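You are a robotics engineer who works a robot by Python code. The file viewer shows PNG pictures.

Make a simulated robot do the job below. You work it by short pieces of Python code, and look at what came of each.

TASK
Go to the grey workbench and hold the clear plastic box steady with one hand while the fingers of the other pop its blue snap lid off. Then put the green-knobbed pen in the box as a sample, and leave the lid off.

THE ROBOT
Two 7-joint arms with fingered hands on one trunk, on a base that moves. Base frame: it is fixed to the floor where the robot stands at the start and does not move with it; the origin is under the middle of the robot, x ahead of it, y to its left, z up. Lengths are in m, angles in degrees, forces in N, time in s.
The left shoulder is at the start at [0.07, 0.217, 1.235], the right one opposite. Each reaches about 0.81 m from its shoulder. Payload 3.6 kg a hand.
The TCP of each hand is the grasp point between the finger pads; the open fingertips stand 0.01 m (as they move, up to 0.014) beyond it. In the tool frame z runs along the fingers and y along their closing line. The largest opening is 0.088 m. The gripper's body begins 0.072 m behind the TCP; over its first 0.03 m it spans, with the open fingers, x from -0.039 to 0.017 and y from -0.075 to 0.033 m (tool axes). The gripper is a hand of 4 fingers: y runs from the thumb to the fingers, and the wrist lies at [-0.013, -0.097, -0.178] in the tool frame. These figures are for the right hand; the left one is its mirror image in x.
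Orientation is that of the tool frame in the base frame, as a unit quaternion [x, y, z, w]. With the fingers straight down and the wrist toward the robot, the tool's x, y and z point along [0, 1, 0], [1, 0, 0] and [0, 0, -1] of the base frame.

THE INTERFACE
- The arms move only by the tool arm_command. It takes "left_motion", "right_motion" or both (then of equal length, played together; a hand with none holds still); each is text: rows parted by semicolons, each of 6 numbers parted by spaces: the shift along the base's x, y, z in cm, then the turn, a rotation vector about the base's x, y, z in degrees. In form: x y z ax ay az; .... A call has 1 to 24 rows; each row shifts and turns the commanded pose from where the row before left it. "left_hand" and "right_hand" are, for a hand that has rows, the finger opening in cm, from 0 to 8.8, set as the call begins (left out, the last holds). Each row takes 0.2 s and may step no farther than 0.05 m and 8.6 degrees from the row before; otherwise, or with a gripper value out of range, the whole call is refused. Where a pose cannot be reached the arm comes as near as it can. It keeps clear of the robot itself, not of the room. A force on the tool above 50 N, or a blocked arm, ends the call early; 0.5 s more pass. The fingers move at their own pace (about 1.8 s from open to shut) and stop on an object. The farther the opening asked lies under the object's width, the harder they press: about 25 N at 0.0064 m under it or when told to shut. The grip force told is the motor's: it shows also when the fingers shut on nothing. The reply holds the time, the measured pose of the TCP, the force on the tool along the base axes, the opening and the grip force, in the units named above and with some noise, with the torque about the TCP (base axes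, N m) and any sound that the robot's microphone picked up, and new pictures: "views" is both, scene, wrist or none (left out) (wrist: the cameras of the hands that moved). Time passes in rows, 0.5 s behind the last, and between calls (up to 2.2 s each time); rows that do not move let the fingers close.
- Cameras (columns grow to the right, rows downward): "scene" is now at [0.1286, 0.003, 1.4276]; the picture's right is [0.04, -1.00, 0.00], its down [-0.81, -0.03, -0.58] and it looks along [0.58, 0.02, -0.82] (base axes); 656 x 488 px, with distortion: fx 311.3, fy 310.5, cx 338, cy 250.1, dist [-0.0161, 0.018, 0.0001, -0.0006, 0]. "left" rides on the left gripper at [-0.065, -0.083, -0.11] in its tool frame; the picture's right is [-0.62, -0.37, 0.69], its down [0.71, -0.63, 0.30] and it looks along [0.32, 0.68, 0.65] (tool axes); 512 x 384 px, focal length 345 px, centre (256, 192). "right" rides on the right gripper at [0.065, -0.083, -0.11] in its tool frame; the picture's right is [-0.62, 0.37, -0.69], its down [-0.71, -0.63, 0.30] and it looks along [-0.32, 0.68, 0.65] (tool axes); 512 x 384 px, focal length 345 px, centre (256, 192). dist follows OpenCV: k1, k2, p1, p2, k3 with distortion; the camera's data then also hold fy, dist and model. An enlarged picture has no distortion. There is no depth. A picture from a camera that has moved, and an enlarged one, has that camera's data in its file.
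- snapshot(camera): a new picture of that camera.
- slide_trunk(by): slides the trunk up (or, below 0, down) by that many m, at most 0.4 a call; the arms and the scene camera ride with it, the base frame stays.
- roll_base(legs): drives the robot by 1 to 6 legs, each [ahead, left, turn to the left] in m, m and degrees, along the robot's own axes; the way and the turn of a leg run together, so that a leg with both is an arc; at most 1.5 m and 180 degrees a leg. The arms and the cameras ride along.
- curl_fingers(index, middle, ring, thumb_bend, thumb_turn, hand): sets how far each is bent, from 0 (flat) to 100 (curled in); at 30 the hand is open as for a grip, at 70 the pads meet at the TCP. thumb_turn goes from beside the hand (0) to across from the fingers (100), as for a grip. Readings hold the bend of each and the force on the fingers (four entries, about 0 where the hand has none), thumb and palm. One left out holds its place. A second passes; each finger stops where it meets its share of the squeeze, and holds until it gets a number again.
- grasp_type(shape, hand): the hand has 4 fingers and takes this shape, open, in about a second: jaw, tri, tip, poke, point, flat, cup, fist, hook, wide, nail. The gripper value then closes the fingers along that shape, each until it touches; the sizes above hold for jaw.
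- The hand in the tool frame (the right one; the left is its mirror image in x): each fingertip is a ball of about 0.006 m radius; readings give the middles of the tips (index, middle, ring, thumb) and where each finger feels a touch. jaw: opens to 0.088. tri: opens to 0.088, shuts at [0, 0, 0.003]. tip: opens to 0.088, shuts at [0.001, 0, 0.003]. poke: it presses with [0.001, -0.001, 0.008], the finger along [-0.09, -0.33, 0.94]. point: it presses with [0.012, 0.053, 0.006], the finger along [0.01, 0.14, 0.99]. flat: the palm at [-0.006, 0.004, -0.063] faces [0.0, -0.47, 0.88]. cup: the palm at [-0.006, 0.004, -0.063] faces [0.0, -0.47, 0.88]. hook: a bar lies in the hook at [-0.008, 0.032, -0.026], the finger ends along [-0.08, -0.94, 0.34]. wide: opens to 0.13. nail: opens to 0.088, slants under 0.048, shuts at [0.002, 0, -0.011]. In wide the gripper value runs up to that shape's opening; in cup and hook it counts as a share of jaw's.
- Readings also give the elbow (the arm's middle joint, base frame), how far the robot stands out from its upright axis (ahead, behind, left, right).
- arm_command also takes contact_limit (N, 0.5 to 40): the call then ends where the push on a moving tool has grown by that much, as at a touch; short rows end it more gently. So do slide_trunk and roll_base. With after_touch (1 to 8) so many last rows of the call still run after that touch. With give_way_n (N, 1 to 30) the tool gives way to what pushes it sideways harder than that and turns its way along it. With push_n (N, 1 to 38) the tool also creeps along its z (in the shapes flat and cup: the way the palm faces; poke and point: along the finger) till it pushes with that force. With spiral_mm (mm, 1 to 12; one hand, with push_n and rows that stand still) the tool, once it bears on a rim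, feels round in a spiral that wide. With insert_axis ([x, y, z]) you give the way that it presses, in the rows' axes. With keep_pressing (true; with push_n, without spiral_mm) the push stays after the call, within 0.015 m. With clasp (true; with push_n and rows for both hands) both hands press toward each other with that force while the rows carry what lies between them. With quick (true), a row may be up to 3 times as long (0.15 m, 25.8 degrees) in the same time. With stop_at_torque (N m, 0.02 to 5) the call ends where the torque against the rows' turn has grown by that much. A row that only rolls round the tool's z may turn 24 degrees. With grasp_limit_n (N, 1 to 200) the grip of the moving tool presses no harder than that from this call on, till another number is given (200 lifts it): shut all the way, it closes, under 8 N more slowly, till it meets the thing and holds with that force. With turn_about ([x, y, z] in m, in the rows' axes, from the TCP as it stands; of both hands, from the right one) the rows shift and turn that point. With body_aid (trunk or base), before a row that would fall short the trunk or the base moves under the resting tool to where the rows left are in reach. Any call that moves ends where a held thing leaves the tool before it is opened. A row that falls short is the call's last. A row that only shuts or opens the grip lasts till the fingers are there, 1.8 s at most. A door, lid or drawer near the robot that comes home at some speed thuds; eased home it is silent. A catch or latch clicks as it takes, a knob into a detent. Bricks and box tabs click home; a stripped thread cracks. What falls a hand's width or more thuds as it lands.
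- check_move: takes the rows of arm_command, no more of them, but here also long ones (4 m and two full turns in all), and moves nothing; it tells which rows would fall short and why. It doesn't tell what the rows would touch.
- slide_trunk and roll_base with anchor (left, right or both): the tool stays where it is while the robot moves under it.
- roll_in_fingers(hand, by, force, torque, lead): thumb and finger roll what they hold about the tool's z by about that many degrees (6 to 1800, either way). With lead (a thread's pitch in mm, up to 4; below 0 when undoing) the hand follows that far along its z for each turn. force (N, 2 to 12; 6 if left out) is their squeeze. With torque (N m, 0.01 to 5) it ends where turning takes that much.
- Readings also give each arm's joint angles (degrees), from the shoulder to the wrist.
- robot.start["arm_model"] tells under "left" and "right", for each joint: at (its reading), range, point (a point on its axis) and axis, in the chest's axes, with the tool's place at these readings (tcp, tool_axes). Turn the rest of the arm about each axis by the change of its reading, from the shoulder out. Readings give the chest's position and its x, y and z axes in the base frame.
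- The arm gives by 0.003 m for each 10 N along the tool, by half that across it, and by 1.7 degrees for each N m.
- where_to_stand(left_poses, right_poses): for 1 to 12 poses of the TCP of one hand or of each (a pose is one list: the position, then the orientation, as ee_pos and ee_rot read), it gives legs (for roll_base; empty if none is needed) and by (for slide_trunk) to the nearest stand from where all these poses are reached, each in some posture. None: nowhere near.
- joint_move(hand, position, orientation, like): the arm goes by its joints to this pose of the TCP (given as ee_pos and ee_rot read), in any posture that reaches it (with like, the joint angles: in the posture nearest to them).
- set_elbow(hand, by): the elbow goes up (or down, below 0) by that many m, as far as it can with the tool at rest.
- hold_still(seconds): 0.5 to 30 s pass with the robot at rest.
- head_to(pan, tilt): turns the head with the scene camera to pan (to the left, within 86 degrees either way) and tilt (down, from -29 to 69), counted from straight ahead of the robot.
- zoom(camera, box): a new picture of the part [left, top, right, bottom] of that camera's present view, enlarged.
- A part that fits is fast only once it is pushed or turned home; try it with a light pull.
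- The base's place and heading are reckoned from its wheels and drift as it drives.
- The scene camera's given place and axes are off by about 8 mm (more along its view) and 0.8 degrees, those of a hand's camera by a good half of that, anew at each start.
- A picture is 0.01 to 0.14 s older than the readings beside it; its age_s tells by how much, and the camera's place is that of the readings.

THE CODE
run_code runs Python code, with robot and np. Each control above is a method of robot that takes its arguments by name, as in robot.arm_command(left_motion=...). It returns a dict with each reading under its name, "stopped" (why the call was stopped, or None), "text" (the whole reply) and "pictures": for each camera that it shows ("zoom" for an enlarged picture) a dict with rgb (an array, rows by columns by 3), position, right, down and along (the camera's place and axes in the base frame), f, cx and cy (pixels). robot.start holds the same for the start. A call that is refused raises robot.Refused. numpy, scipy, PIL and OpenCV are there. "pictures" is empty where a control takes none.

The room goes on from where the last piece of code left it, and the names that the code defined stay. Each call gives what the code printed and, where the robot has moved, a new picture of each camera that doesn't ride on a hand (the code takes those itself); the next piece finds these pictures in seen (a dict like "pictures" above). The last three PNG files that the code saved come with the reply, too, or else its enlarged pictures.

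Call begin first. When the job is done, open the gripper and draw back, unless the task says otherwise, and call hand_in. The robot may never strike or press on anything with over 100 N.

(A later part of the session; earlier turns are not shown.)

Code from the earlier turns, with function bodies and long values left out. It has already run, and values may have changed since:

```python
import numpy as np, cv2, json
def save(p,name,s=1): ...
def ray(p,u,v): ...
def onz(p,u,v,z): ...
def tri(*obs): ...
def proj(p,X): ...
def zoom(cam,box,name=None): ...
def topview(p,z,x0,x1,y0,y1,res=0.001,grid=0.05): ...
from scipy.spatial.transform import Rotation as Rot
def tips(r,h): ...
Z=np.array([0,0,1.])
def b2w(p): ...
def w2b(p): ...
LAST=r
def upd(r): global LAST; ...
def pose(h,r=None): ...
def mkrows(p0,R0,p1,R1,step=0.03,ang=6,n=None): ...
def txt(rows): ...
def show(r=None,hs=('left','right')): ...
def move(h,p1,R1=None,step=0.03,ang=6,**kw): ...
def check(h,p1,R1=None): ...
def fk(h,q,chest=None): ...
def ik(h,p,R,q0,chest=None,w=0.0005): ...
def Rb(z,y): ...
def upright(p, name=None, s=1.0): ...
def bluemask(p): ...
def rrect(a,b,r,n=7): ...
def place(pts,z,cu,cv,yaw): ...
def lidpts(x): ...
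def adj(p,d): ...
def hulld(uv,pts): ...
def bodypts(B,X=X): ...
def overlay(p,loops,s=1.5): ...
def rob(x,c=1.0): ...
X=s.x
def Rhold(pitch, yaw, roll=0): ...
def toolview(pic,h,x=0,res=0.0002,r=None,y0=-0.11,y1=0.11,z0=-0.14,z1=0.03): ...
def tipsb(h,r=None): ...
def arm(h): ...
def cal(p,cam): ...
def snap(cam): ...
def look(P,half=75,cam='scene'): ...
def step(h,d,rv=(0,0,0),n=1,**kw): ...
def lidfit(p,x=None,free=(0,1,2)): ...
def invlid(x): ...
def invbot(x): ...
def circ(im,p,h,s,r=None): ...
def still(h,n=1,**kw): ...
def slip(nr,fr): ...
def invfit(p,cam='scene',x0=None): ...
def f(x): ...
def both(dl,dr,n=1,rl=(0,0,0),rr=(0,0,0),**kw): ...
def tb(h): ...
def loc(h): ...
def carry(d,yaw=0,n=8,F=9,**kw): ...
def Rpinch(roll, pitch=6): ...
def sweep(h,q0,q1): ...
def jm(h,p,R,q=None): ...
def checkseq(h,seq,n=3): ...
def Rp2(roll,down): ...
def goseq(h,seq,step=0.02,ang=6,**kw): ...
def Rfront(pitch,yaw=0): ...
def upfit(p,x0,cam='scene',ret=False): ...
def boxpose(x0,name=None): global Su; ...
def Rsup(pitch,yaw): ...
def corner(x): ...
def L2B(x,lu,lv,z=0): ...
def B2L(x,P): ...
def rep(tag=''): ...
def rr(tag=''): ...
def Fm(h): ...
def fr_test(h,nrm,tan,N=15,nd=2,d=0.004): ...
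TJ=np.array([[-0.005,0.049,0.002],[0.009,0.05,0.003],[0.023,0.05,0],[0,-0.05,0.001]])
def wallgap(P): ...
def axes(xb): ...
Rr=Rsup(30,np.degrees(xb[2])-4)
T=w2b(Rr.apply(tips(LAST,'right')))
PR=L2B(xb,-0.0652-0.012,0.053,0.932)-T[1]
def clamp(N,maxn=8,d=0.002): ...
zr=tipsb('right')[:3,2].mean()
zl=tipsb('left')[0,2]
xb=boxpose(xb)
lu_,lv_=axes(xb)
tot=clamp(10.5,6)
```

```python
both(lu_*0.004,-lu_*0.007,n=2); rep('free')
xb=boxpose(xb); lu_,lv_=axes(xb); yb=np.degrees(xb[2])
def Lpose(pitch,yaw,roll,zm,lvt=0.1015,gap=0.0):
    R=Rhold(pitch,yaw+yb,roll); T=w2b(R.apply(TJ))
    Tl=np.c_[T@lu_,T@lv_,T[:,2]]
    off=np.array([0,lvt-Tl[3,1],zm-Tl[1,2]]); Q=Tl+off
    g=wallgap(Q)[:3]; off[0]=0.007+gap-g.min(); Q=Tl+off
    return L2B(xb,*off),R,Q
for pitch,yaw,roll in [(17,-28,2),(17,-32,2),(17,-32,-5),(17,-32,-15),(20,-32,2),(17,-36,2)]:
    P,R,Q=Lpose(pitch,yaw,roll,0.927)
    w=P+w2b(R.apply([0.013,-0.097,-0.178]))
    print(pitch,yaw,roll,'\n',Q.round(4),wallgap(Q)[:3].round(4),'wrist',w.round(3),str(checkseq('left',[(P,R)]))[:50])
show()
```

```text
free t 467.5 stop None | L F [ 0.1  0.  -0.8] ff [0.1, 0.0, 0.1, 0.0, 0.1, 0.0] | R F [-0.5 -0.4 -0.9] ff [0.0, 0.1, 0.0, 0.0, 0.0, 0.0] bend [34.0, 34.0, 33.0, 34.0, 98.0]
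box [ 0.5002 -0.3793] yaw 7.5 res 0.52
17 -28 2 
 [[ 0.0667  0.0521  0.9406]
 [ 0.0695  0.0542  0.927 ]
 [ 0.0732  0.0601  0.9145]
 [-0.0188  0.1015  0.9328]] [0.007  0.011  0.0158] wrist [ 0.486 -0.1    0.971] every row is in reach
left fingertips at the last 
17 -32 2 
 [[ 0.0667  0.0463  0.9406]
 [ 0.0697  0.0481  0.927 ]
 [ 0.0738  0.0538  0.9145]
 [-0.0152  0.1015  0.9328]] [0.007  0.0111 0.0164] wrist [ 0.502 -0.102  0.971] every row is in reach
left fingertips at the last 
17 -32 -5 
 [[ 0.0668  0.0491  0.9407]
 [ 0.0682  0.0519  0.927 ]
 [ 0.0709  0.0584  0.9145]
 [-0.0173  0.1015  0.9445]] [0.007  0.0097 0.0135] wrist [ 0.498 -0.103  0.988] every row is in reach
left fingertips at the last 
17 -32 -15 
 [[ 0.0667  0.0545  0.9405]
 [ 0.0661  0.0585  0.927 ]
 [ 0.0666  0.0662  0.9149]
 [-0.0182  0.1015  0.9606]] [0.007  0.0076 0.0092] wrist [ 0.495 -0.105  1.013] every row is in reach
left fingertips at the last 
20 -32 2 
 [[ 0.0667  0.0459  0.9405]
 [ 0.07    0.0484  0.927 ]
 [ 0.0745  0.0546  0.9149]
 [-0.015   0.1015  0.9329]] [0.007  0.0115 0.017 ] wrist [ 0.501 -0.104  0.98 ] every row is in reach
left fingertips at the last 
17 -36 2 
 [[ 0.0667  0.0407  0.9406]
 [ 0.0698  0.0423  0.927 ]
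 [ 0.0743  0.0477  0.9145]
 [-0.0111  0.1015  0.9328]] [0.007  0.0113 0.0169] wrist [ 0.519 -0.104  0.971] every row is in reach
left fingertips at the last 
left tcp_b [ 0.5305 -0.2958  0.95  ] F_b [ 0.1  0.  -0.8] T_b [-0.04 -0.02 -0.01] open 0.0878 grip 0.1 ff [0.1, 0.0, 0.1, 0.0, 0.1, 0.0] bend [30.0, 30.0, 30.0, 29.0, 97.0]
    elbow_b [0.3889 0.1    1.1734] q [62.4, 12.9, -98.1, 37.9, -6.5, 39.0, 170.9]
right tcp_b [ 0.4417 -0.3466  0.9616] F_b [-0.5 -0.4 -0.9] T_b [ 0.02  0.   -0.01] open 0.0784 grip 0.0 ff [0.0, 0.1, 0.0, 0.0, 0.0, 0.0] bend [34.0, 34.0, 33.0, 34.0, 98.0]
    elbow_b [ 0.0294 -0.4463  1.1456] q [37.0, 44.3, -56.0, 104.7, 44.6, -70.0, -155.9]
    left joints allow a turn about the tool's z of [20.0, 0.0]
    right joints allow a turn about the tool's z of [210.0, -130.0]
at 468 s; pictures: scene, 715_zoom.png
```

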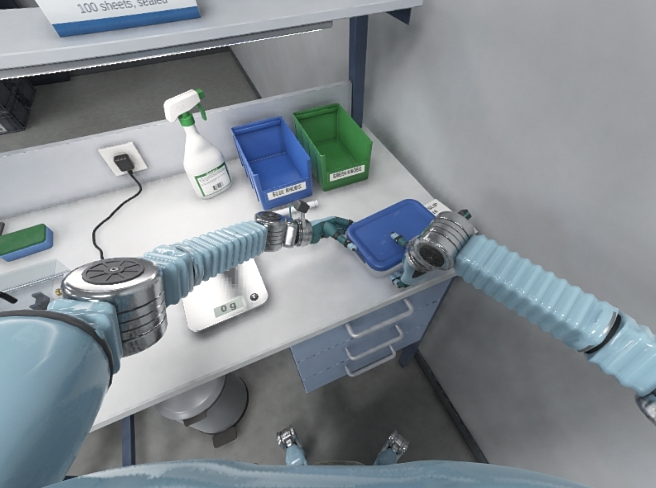

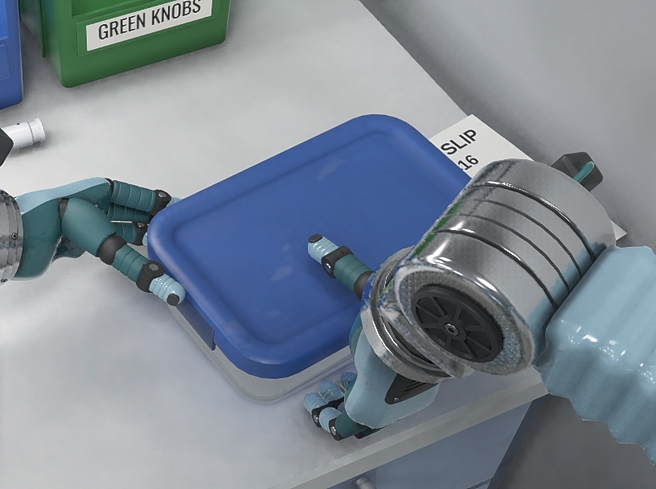

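```python
P1,R1,Q=Lpose(17,-29,0,0.926,lvt=0.122,gap=0.006)
p0=tb('left')
goseq('left',[(p0+lv_*0.018+lu_*0.005+[0,0,0.004],pose('left')[1]),(P1+lu_*0.004+lv_*0.005+[0,0,0.003],R1),(P1,R1)],step=0.008,ang=4); rep('L')
print(B2L(xb,tipsb('left')))
for i in range(11):
    step('left',-lv_*(0.004 if i<3 else 0.0015)); 
    ff=LAST['left_finger forces']; print(B2L(xb,tipsb('left'))[3].round(4),ff,LAST.get('left_touch'))
    if max(ff)>0.25: break
xb2=boxpose(xb,'a.png');upright(snap('left'),'b.png',1.5)
print(B2L(xb2,tipsb('left')))
```

```text
L t 470.1 stop None | L F [ 1.   0.3 -0.1] ff [0.1, 0.0, 0.1, 0.0, 0.0, 0.1] | R F [0.6 0.2 0.3] ff [0.1, 0.1, 0.0, 0.1, 0.0, 0.1] bend [34.0, 33.0, 33.0, 34.0, 98.0]
[[ 0.0747  0.0706  0.9406]
 [ 0.0761  0.0725  0.927 ]
 [ 0.0808  0.0795  0.9137]
 [-0.0123  0.1224  0.937 ]]
[-0.0114  0.1188  0.9365] [0.1, 0.0, 0.1, 0.0, 0.0, 0.0] None
[-0.012   0.1147  0.9375] [0.0, 0.1, 0.1, 0.0, 0.1, 0.1] None
[-0.0118  0.1109  0.9364] [0.1, 0.0, 0.0, 0.0, 0.0, 0.1] None
[-0.0123  0.1097  0.9376] [0.1, 0.1, 0.0, 0.1, 0.1, 0.0] None
[-0.0126  0.1083  0.9366] [0.1, 0.0, 0.1, 0.0, 0.1, 0.1] None
[-0.0135  0.1056  0.9359] [0.0, 0.1, 0.1, 0.0, 0.3, 0.1] None
box [ 0.5003 -0.3794] yaw 7.5 res 0.59
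[[ 0.0736  0.0541  0.9394]
 [ 0.0749  0.056   0.9258]
 [ 0.0796  0.063   0.9125]
 [-0.0136  0.1057  0.9359]]
at 474 s; pictures: scene, a.png, b.png
```

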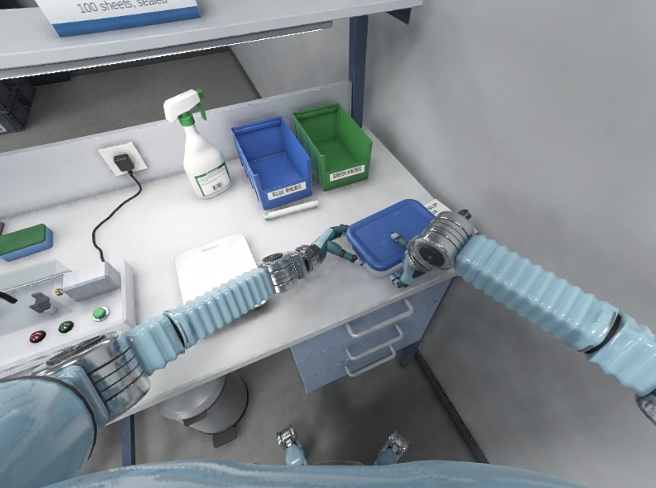

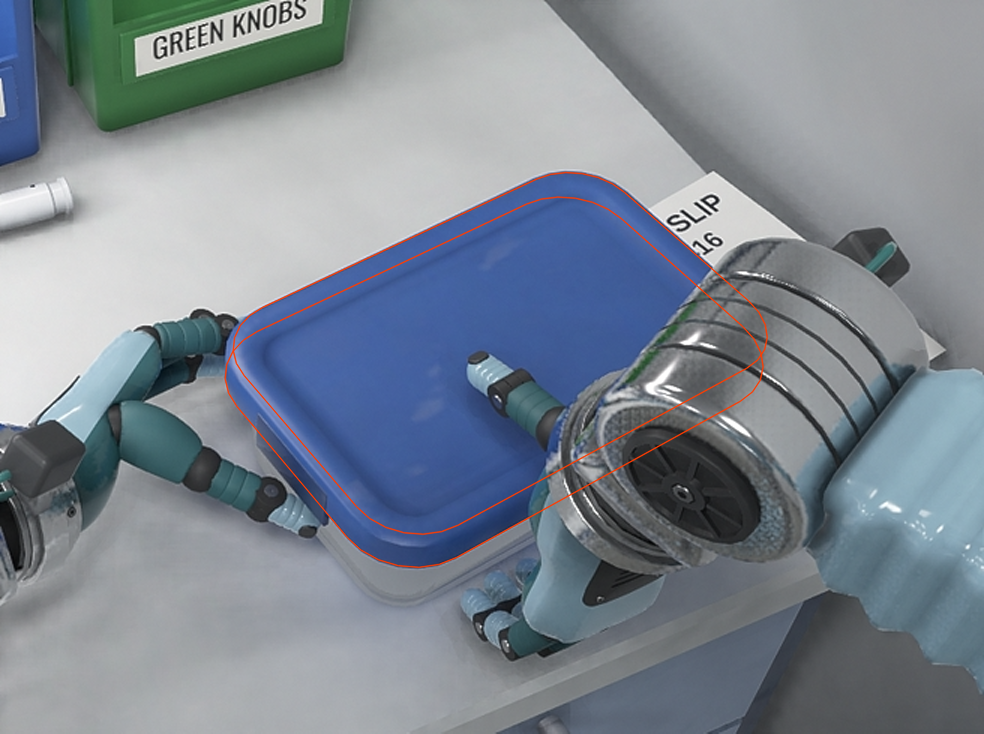

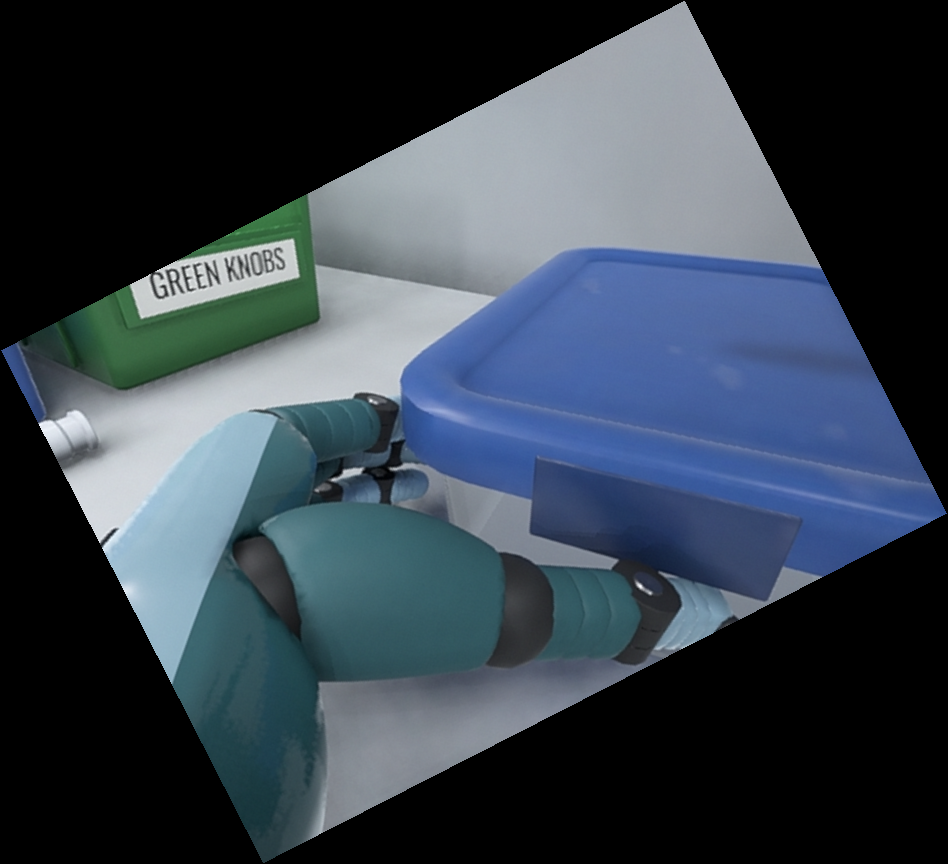

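```python
xb=xb2; lu_,lv_=axes(xb)
TR=B2L(xb,tipsb('right')); print(TR)
step('right',lv_*(0.055-TR[1,1])+np.array([0,0,0.925-TR[1,2]]),n=2)
TR=B2L(xb,tipsb('right')); TL=B2L(xb,tipsb('left'))
both(lu_*(0.0675-TL[0,0]),lu_*(-0.0655-TR[1,0]),n=5); rep('near')
tot=clamp(4,5,0.0012)
step('left',-lv_*0.002); rep('thumb'); print(LAST['left_fingertips'],LAST.get('left_touch'))
step('left',-lv_*0.002); rep('thumb'); print(LAST['left_fingertips'],LAST.get('left_touch'))
def touchb(h):
    p,R=pose(h); t=LAST.get(h+'_touch') or []
    return [None if x is None else B2L(xb,w2b(p+R.apply(np.array([x]))))[0].round(4) for x in t]
xb=boxpose(xb,'a.png');upright(snap('left'),'b.png',1.5)
print(B2L(xb,tipsb('left')),touchb('left')); print(B2L(xb,tipsb('right')),touchb('right'))
```

```text
[[-0.0743  0.0364  0.9203]
 [-0.0729  0.0517  0.9196]
 [-0.0748  0.0654  0.921 ]
 [-0.0284  0.0377  1.0015]]
near t 476.0 stop None | L F [-0.4  0.3  0. ] ff [0.4, 0.1, 0.0, 0.0, 0.0, 0.1] | R F [-0.8  0.2 -1.1] ff [0.1, 0.5, 0.0, 0.0, 0.1, 0.0] bend [34.0, 33.0, 33.0, 34.0, 98.0]
clamp t 476.6 stop None | L F [ 0.1  0.  -1.4] ff [0.5, 0.0, 0.1, 0.1, 0.0, 0.0] | R F [-1.  -0.2  0.1] ff [0.0, 0.6, 0.0, 0.0, 0.1, 0.1] bend [34.0, 33.0, 33.0, 34.0, 98.0]
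clamp t 477.7 stop None | L F [ 1.8  1.  -0.9] ff [1.7, 0.1, 0.0, 0.0, 0.1, 0.0] | R F [-2.  -0.4  0. ] ff [0.0, 1.2, 0.1, 0.0, 0.0, 0.0] bend [34.0, 34.0, 33.0, 34.0, 98.0]
clamp t 478.4 stop None | L F [ 3.9  0.8 -0.1] ff [3.3, 0.0, 0.0, 0.0, 0.0, 0.1] | R F [-3.2 -1.4  0.4] ff [0.1, 2.9, 0.1, 0.0, 0.1, 0.0] bend [34.0, 33.0, 33.0, 34.0, 98.0]
clamp t 479.1 stop None | L F [5.5 1.  0.8] ff [6.3, 0.0, 0.0, 0.0, 0.1, 0.0] | R F [-5.4 -1.2  0.2] ff [0.4, 4.4, 0.7, 0.0, 0.1, 0.0] bend [33.0, 32.0, 33.0, 34.0, 98.0]
thumb t 479.8 stop None | L F [5.4 1.4 0.3] ff [6.2, 0.0, 0.0, 0.0, 0.1, 0.1] | R F [-5.3 -0.7 -1. ] ff [0.5, 4.8, 0.8, 0.0, 0.1, 0.0] bend [34.0, 33.0, 34.0, 34.0, 98.0]
[[-0.0052, 0.0458, 0.0032], [0.0086, 0.0503, 0.0039], [0.0238, 0.0511, -0.0003], [0.0005, -0.0508, 0.0005]] [[-0.0061, 0.0437, 0.0041], None, None, None]
thumb t 480.5 stop None | L F [6.5 1.1 0.7] ff [6.7, 0.0, 0.0, 0.0, 0.2, 0.0] | R F [-6.2 -1.8 -0.6] ff [0.5, 5.2, 0.8, 0.1, 0.0, 0.0] bend [34.0, 33.0, 34.0, 34.0, 98.0]
[[-0.0052, 0.0458, 0.0032], [0.0086, 0.0503, 0.0039], [0.0238, 0.0511, -0.0003], [0.0005, -0.0508, 0.0005]] [[-0.0055, 0.0431, 0.0037], None, None, None]
box [ 0.4974 -0.3821] yaw 7.1 res 0.55
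[[ 0.0641  0.0566  0.9406]
 [ 0.0696  0.0574  0.9272]
 [ 0.0742  0.0645  0.9138]
 [-0.0193  0.1056  0.9363]] [array([0.0614, 0.0573, 0.9407]), None, None, None]
[[-0.0644  0.0418  0.9254]
 [-0.0633  0.0565  0.9247]
 [-0.0632  0.0703  0.9259]
 [-0.0169  0.044   1.0061]] [array([-0.0593,  0.0434,  0.9254]), array([-0.0586,  0.0582,  0.9218]), array([-0.059 ,  0.0702,  0.9271]), None]
at 480 s; pictures: scene, a.png, b.png
```

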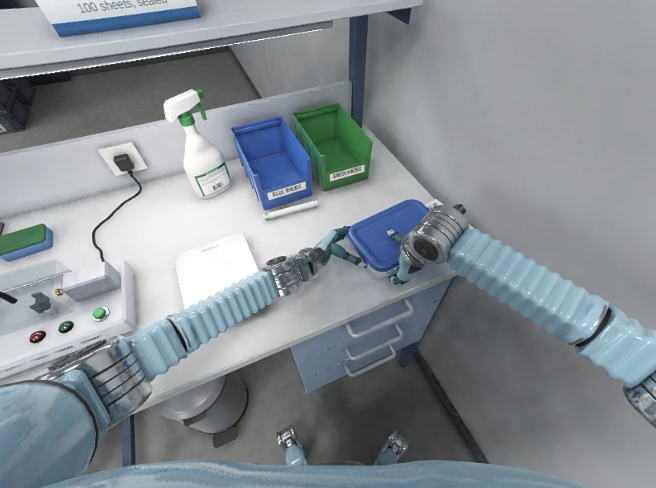

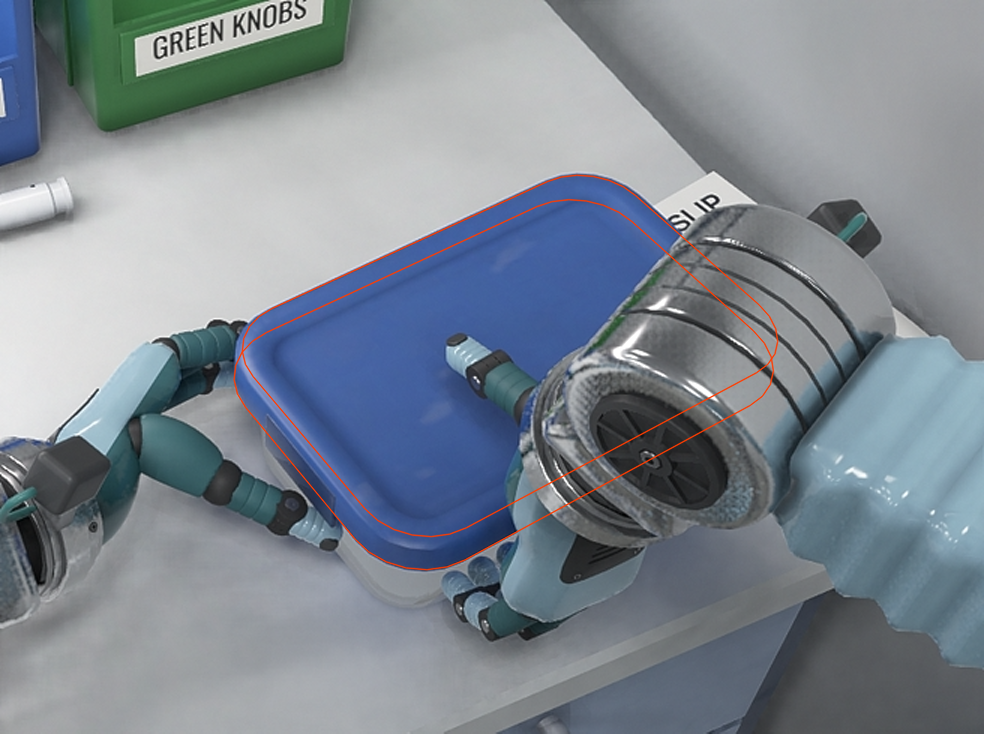

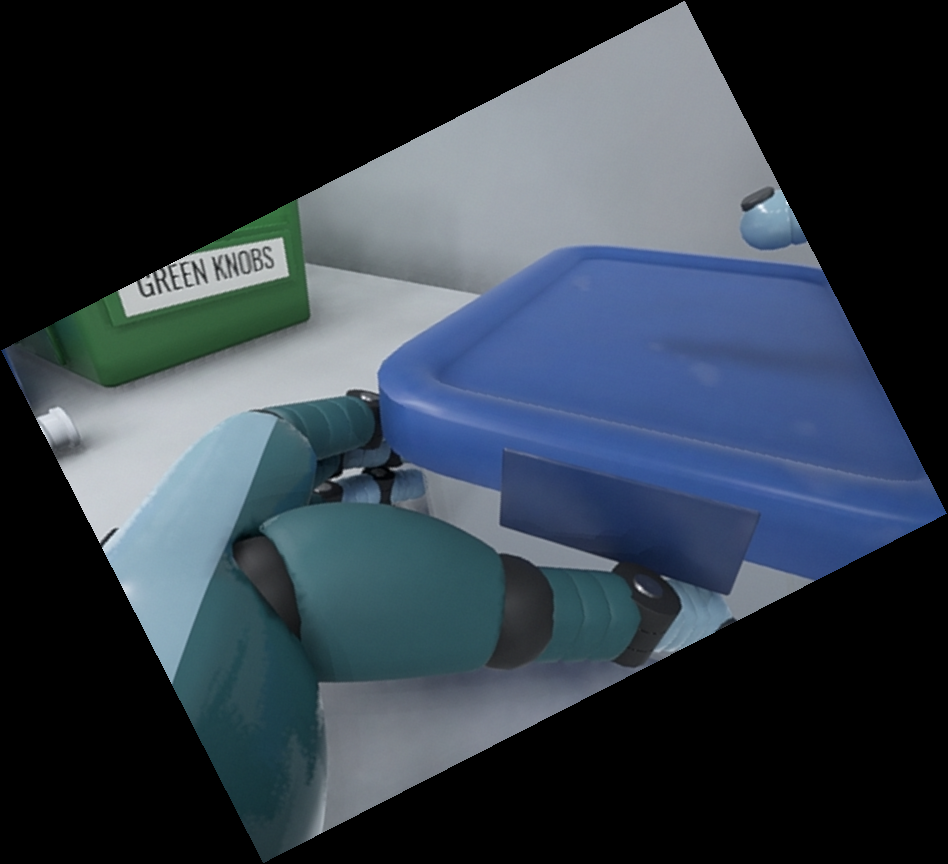

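```python
def lroll(deg,n=1,d=(0,0,0),**kw):
    # raise the left thumb: turn about the horizontal line through the index tip, square to index->thumb
    T=tipsb('left'); a=T[3]-T[0]; a[2]=0; a/=np.linalg.norm(a); ax=np.cross(a,Z)
    p,R=pose('left'); piv=R.apply(tips(LAST,'left')[0])
    return step('left',np.array(d,float),rv=ax*deg,n=n,turn_about=[float(x) for x in piv],**kw)
for i in range(6):
    lroll(1.5); rep('roll'); print('    ',B2L(xb,tipsb('left'))[[0,3]].round(4).tolist(),touchb('left'),LAST['left_fingertips'][3])
    if LAST['left_finger forces'][4]>2.5: break
S=look(b2w(L2B(xb,0,0.09,0.95)),55); save(S,'a.png'); upright(snap('left'),'b.png',1.5)
```

```text
roll t 481.2 stop None | L F [ 7.   0.1 -1.3] ff [6.7, 0.0, 0.1, 0.0, 0.8, 0.0] | R F [-6.4 -0.7 -0.4] ff [0.3, 6.1, 0.5, 0.0, 0.1, 0.0] bend [35.0, 33.0, 34.0, 34.0, 98.0]
     [[0.0633, 0.0567, 0.9398], [-0.0204, 0.1054, 0.9375]] [array([0.0591, 0.0571, 0.9409]), None, None, array([-0.0162,  0.1061,  0.9443])] [0.0004, -0.0509, 0.0008]
roll t 481.9 stop None | L F [ 5.7  0.2 -0.9] ff [6.9, 0.0, 0.0, 0.1, 2.1, 0.1] | R F [-7.8 -1.5  1.3] ff [0.0, 6.9, 0.0, 0.0, 0.0, 0.0] bend [34.0, 34.0, 33.0, 34.0, 98.0]
     [[0.0637, 0.0571, 0.9401], [-0.0193, 0.1059, 0.9389]] [array([0.0607, 0.058 , 0.9406]), None, None, array([-0.016 ,  0.1066,  0.9452])] [0.0013, -0.0503, 0.0007]
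roll t 482.6 stop None | L F [6.  1.2 0.7] ff [6.6, 0.0, 0.0, 0.1, 0.8, 0.0] | R F [-6.8 -1.8 -0.9] ff [0.2, 6.1, 0.0, 0.0, 0.1, 0.0] bend [34.0, 34.0, 33.0, 34.0, 98.0]
   SOUND heard pop
     [[0.0645, 0.056, 0.9405], [-0.018, 0.1028, 0.9452]] [array([0.0618, 0.0569, 0.9403]), None, None, array([-0.0166,  0.1026,  0.9505])] [-0.0019, -0.0491, 0.0013]
roll t 483.3 stop None | L F [ 5.8  0.4 -0.9] ff [6.3, 0.1, 0.0, 0.0, 0.8, 0.1] | R F [-6.8  0.3 -1. ] ff [0.1, 6.1, 0.1, 0.0, 0.0, 0.1] bend [34.0, 34.0, 33.0, 34.0, 98.0]
     [[0.0647, 0.0548, 0.9404], [-0.015, 0.1008, 0.9461]] [array([0.0612, 0.0559, 0.94  ]), None, None, array([-0.0148,  0.0986,  0.948 ])] [-0.001, -0.0463, 0.001]
roll t 484.1 stop None | L F [7.2 2.5 0.1] ff [6.6, 0.1, 0.0, 0.0, 0.8, 0.0] | R F [-6.9 -0.8  0.4] ff [0.1, 6.6, 0.0, 0.0, 0.1, 0.0] bend [34.0, 34.0, 33.0, 34.0, 98.0]
     [[0.0647, 0.0558, 0.9399], [-0.0159, 0.1023, 0.9476]] [array([0.0614, 0.0563, 0.9391]), None, None, array([-0.0135,  0.0995,  0.9513])] [0.0002, -0.0474, 0.0012]
roll t 484.6 stop None | L F [5.9 1.1 0.1] ff [6.7, 0.0, 0.0, 0.0, 0.9, 0.0] | R F [-6.1 -1.3 -0.2] ff [0.2, 6.5, 0.0, 0.0, 0.0, 0.1] bend [34.0, 34.0, 33.0, 34.0, 98.0]
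     [[0.0638, 0.0564, 0.9398], [-0.0166, 0.1029, 0.9494]] [array([0.0611, 0.0566, 0.94  ]), None, None, array([-0.0154,  0.0988,  0.951 ])] [0.0002, -0.0474, 0.0012]
at 485 s; pictures: scene, a.png, b.png
```

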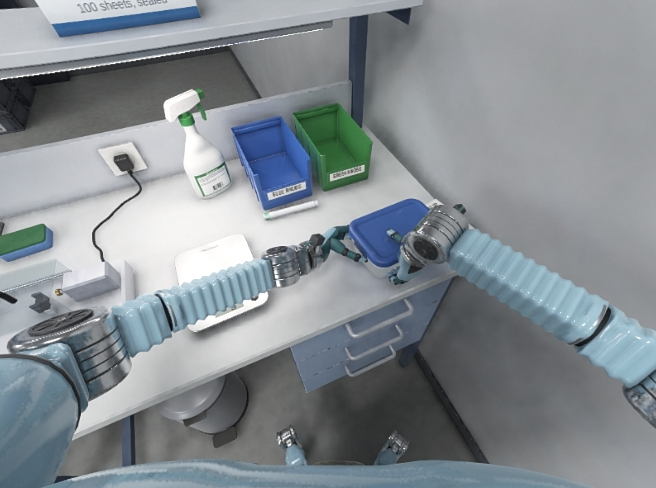

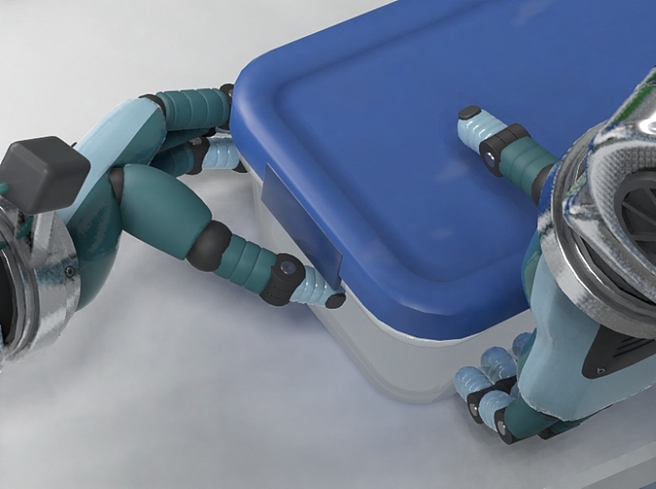

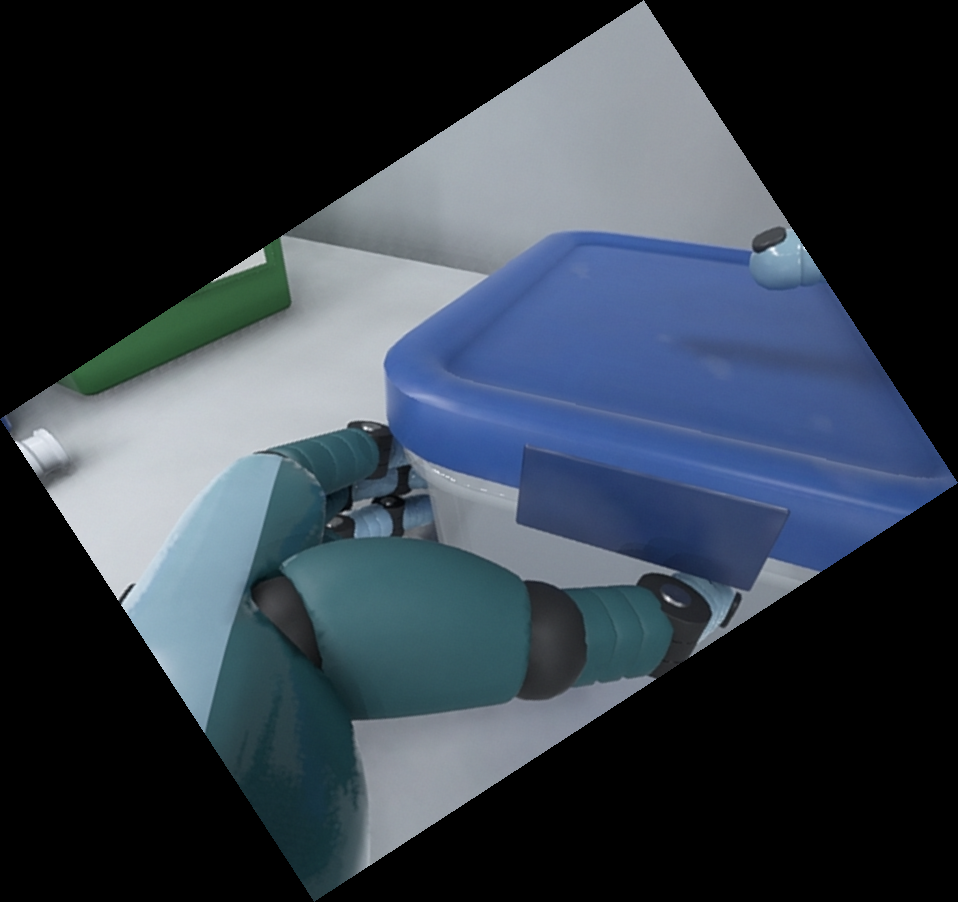

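```python
def lroll2(deg,keep_lv,dz=0.0):
    # roll about the index tip, then yaw about it so that the thumb's lv stays at keep_lv
    T=tipsb('left'); a=T[3]-T[0]; h=a.copy(); h[2]=0; h/=np.linalg.norm(h); ax=np.cross(h,Z)
    Rx=Rot.from_rotvec(ax*deg,degrees=True); a2=Rx.apply(a)
    cur=B2L(xb,np.array([T[0]+a2]))[0][1]
    dlv_dyaw=np.cross(Z,a2)@lv_
    yw=np.clip(np.degrees((keep_lv-cur)/dlv_dyaw),-1.2,1.2)
    rv=(Rot.from_rotvec(Z*yw,degrees=True)*Rx).as_rotvec(degrees=True)
    p,R=pose('left'); piv=R.apply(tips(LAST,'left')[0])
    return step('left',[0,0,dz],rv=rv,n=1,turn_about=[float(x) for x in piv])
for lvk in (0.1035,0.1045,0.1055,0.106):
    lroll2(1.5,lvk,0.0005); rep('roll'); print('    ',B2L(xb,tipsb('left'))[[0,3]].round(4).tolist(),touchb('left'),LAST['left_fingertips'][3])
    if LAST['left_finger forces'][4]>2.5 or LAST['left_finger forces'][4]<0.15: break
print(LAST['left_joint angles'])
S=look(b2w(L2B(xb,0,0.09,0.95)),55); save(S,'a.png'); upright(snap('left'),'b.png',1.5); upright(snap('right'),'c.png',1.5)
```

```text
roll t 487.6 stop None | L F [ 6.4  0.9 -0.1] ff [6.8, 0.0, 0.1, 0.0, 1.8, 0.1] | R F [-6.  -1.2  0.1] ff [0.0, 6.4, 0.0, 0.1, 0.0, 0.1] bend [34.0, 34.0, 33.0, 34.0, 98.0]
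     [[0.0651, 0.0559, 0.9413], [-0.0154, 0.1019, 0.9528]] [array([0.0619, 0.0566, 0.9405]), None, None, array([-0.0146,  0.1001,  0.957 ])] [-0.0012, -0.047, 0.0014]
roll t 488.2 stop None | L F [ 6.4 -0.1 -1.7] ff [7.5, 0.1, 0.0, 0.0, 2.2, 0.0] | R F [-6.4 -0.4  0.6] ff [0.0, 7.2, 0.0, 0.1, 0.0, 0.1] bend [34.0, 35.0, 33.0, 34.0, 98.0]
     [[0.0659, 0.0551, 0.941], [-0.0125, 0.1025, 0.9553]] [array([0.0627, 0.0553, 0.9418]), None, None, array([-0.0127,  0.1017,  0.9606])] [0.0001, -0.0456, 0.0018]
roll t 488.9 stop None | L F [ 6.5  1.2 -1.1] ff [6.6, 0.0, 0.0, 0.1, 2.2, 0.0] | R F [-6.3 -0.8  1.1] ff [0.0, 6.3, 0.0, 0.1, 0.1, 0.0] bend [34.0, 34.0, 33.0, 34.0, 98.0]
     [[0.0667, 0.0555, 0.9407], [-0.0114, 0.1055, 0.9584]] [array([0.0622, 0.0567, 0.9407]), None, None, array([-0.0111,  0.1021,  0.9606])] [-0.0008, -0.0471, 0.0008]
roll t 489.6 stop None | L F [ 6.2  1.3 -0.8] ff [6.3, 0.0, 0.0, 0.0, 1.8, 0.0] | R F [-5.3 -1.3  0.7] ff [0.2, 5.5, 0.0, 0.0, 0.0, 0.1] bend [34.0, 34.0, 33.0, 34.0, 98.0]
     [[0.0656, 0.0563, 0.9416], [-0.0119, 0.1076, 0.9618]] [array([0.0608, 0.0571, 0.9413]), None, None, array([-0.0109,  0.1012,  0.9634])] [-0.0005, -0.0478, 0.0006]
[58.9, 25.2, -94.3, 66.5, 4.5, 8.2, 153.3]
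at 490 s; pictures: scene, a.png, b.png, c.png
```

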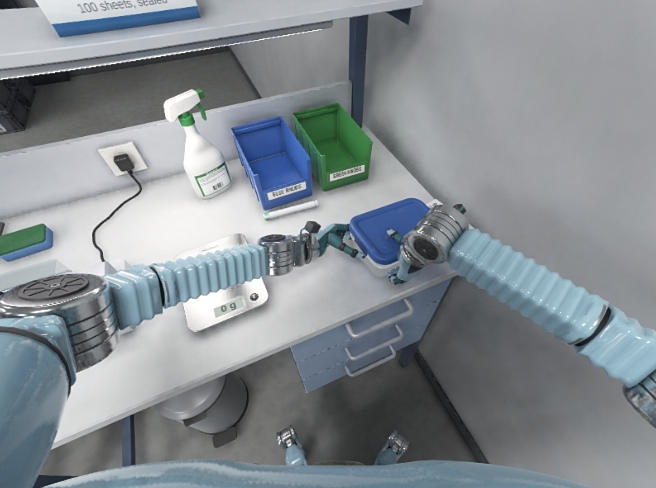

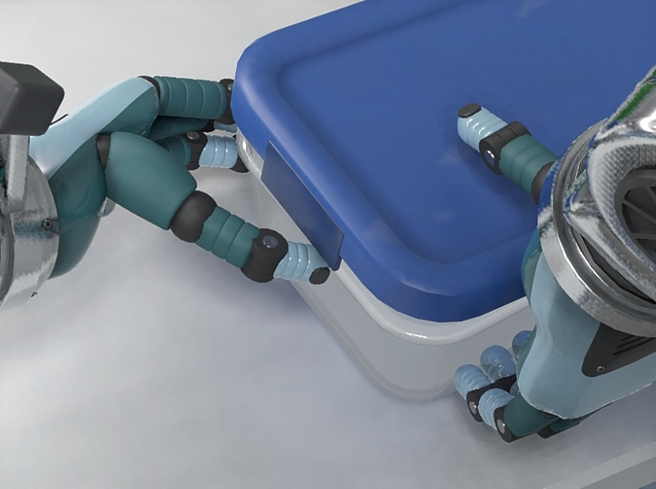

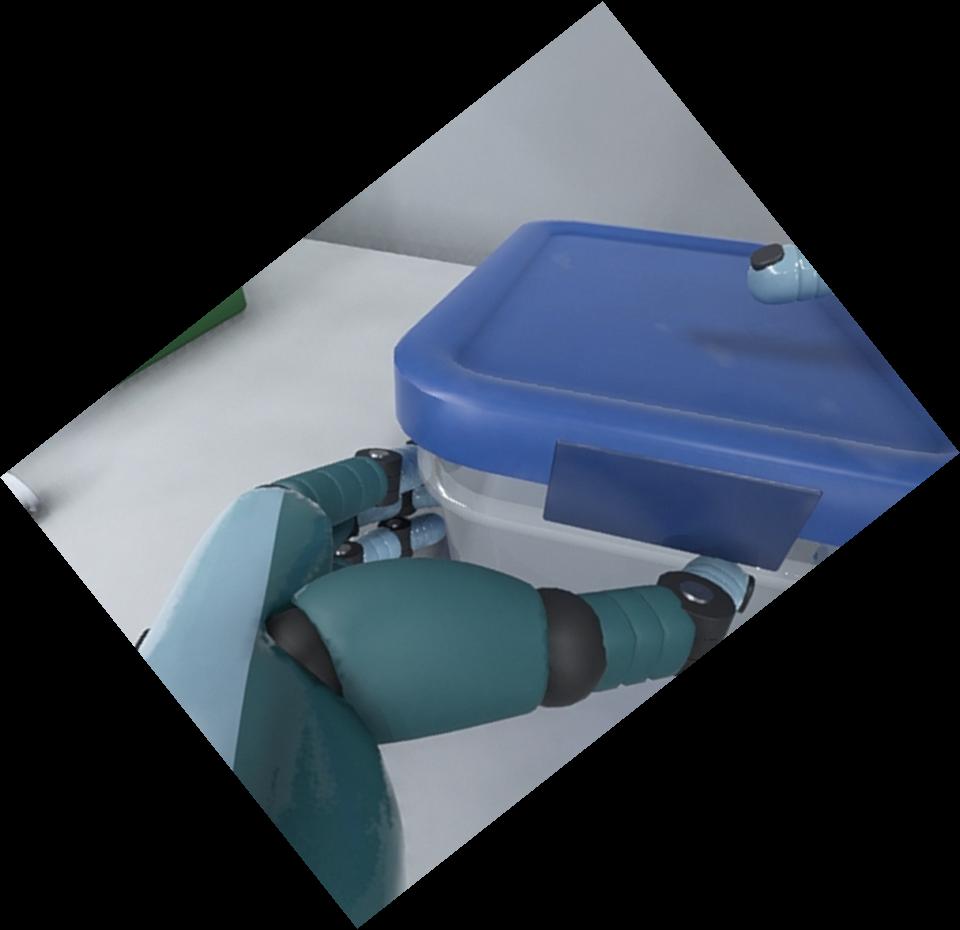

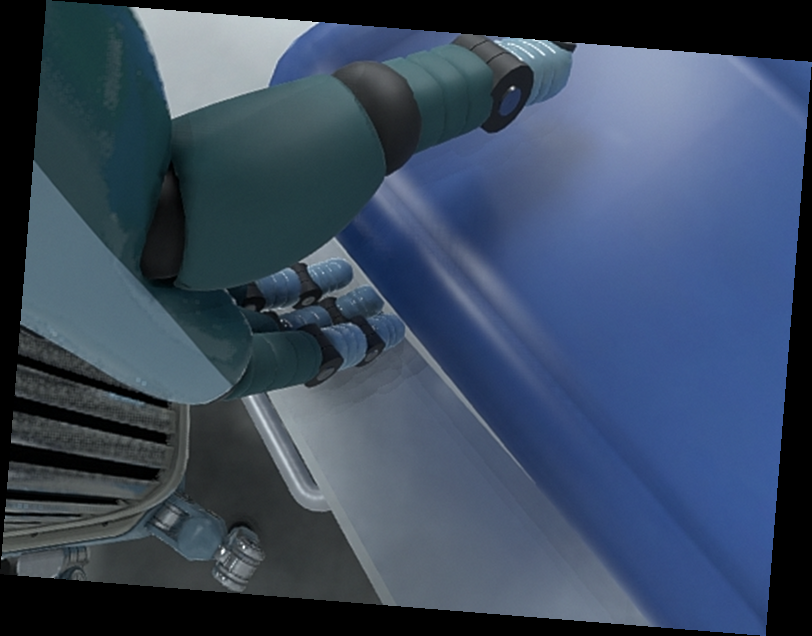

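```python
for lvk in (0.106,0.1055,0.1045,0.1035,0.102):
    lroll2(1.5,lvk,0.0005); rep('roll'); print('    ',B2L(xb,tipsb('left'))[[0,3]].round(4).tolist(),touchb('left'),LAST['left_fingertips'][3])
    if LAST['left_finger forces'][4]>3.5 or LAST['left_finger forces'][4]<0.15: break
print(LAST['left_joint angles'])
S=look(b2w(L2B(xb,0,0.09,0.95)),55); save(S,'a.png'); upright(snap('left'),'b.png',1.5); upright(snap('right'),'c.png',1.5)
```

```text
roll t 493.0 stop None | L F [ 5.9  2.4 -0.5] ff [6.4, 0.1, 0.1, 0.0, 2.3, 0.0] | R F [-6.9 -1.4 -0.1] ff [0.0, 6.7, 0.1, 0.0, 0.0, 0.0] bend [34.0, 34.0, 33.0, 34.0, 98.0]
     [[0.0667, 0.0573, 0.9419], [-0.0088, 0.1069, 0.9627]] [array([0.0628, 0.057 , 0.9416]), None, None, array([-0.0103,  0.1011,  0.9639])] [0.0009, -0.0453, -0.0002]
roll t 493.7 stop None | L F [ 6.5  1.7 -0.7] ff [6.3, 0.0, 0.0, 0.0, 2.7, 0.1] | R F [-7.8 -1.4  1.1] ff [0.0, 6.8, 0.1, 0.0, 0.0, 0.1] bend [34.0, 34.0, 33.0, 34.0, 98.0]
     [[0.0651, 0.0556, 0.9435], [-0.0122, 0.105, 0.9673]] [array([0.0609, 0.0557, 0.9438]), None, None, array([-0.0122,  0.0996,  0.9674])] [0.0008, -0.0473, 0.0]
roll t 494.5 stop None | L F [ 6.   0.2 -0.1] ff [6.1, 0.1, 0.0, 0.0, 0.3, 0.0] | R F [-5.  -0.8 -0.4] ff [0.3, 6.0, 0.0, 0.0, 0.0, 0.1] bend [34.0, 33.0, 33.0, 34.0, 98.0]
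     [[0.0645, 0.0572, 0.9455], [-0.0131, 0.1033, 0.9744]] [array([0.0606, 0.0577, 0.9447]), None, None, None] [-0.0022, -0.0496, 0.0012]
roll t 495.0 stop None | L F [ 6.3  1.  -0.3] ff [6.0, 0.0, 0.0, 0.0, 0.0, 0.1] | R F [-6.8 -0.4 -1.4] ff [0.5, 5.9, 0.1, 0.1, 0.0, 0.0] bend [34.0, 33.0, 33.0, 34.0, 98.0]
     [[0.0652, 0.0556, 0.9467], [-0.012, 0.1028, 0.9758]] [array([0.0614, 0.056 , 0.9457]), None, None, None] [-0.0003, -0.0497, 0.0014]
[65.7, 25.2, -102.4, 68.7, 9.0, 6.0, 160.8]
at 496 s; pictures: scene, a.png, b.png, c.png
```

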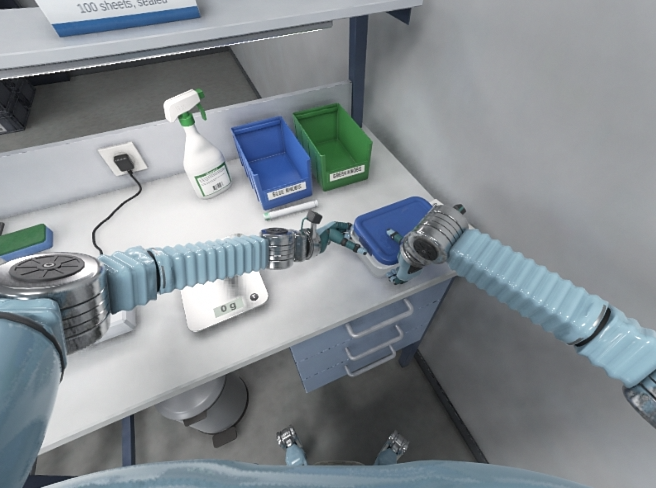

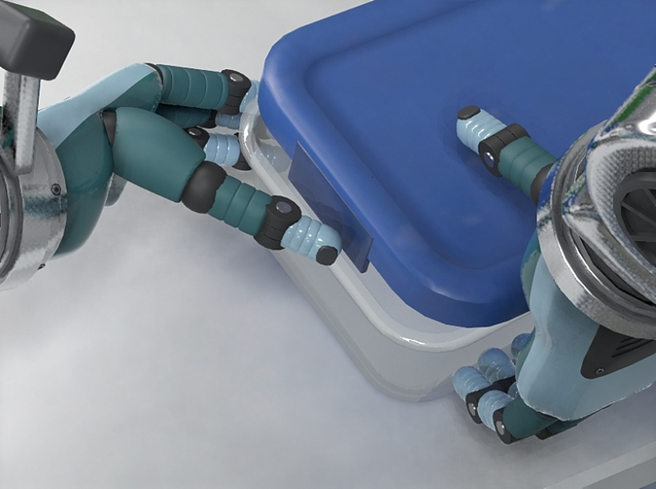

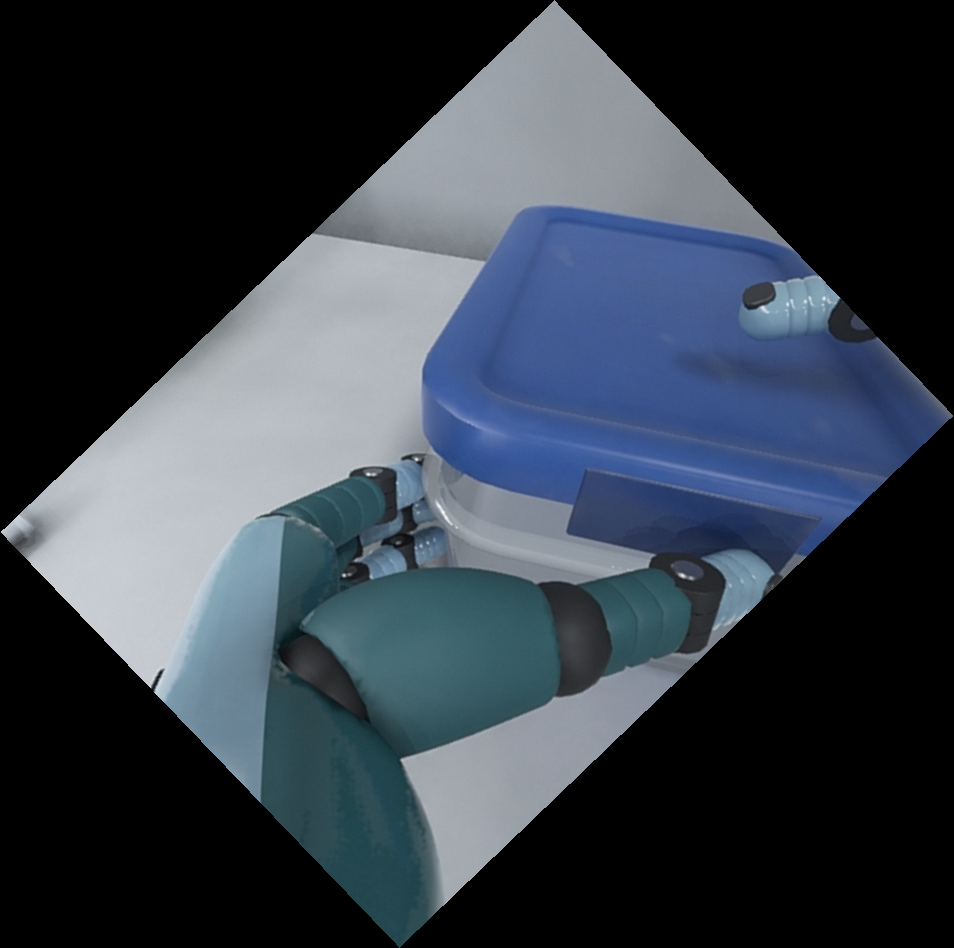

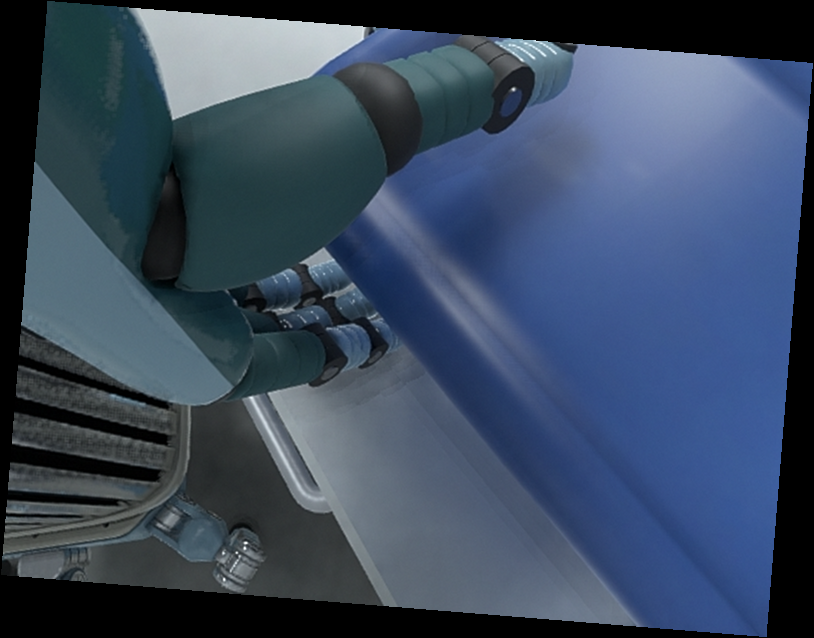

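```python
both(lu_*0.003,-lu_*0.006,n=3); rep('free')
step('right',-lu_*0.02+[0,0,0.004],n=3)
Rr=Rsup(5,5)
goseq('right',[(np.array([0.385,-0.37,0.975]),Rsup(18,5)),(np.array([0.36,-0.37,0.985]),Rr)],step=0.012); rep()
print(B2L(xb,tipsb('right')))
S=look(b2w(L2B(xb,0,0.0,0.95)),85); save(S,'a.png'); Lp=snap('left'); upright(Lp,'b.png',1.5); Rp=snap('right'); upright(Rp,'c.png',1.5)
print(X)
```

```text
free t 498.8 stop None | L F [ 4.6 -0.  -0.8] ff [4.5, 0.0, 0.0, 0.0, 0.1, 0.0] | R F [-3.9  0.  -0.4] ff [0.1, 4.3, 0.1, 0.0, 0.0, 0.1] bend [33.0, 35.0, 33.0, 34.0, 98.0]
 t 502.0 stop None | L F [-0.6  0.2 -0.3] ff [0.0, 0.0, 0.0, 0.0, 0.0, 0.0] | R F [-0.  -0.5  0.5] ff [0.0, 0.0, 0.0, 0.0, 0.0, 0.1] bend [33.0, 34.0, 33.0, 34.0, 98.0]
[[-0.1373  0.0238  0.9393]
 [-0.1356  0.0394  0.9389]
 [-0.139   0.0521  0.9382]
 [-0.1297  0.0283  1.032 ]]
[ 0.5012 -0.3769 -0.0001  0.0701  0.1053  0.0307  0.9549  0.9728 -0.0038
  0.0017  0.0019 -0.0088  0.0008 -0.0069  0.0042 -0.0025  0.0052  0.0052
 -0.0039 -0.0025  0.0027  0.0011  0.0012 -0.0043  0.004   0.0008]
at 502 s; pictures: scene, a.png, b.png, c.png
```

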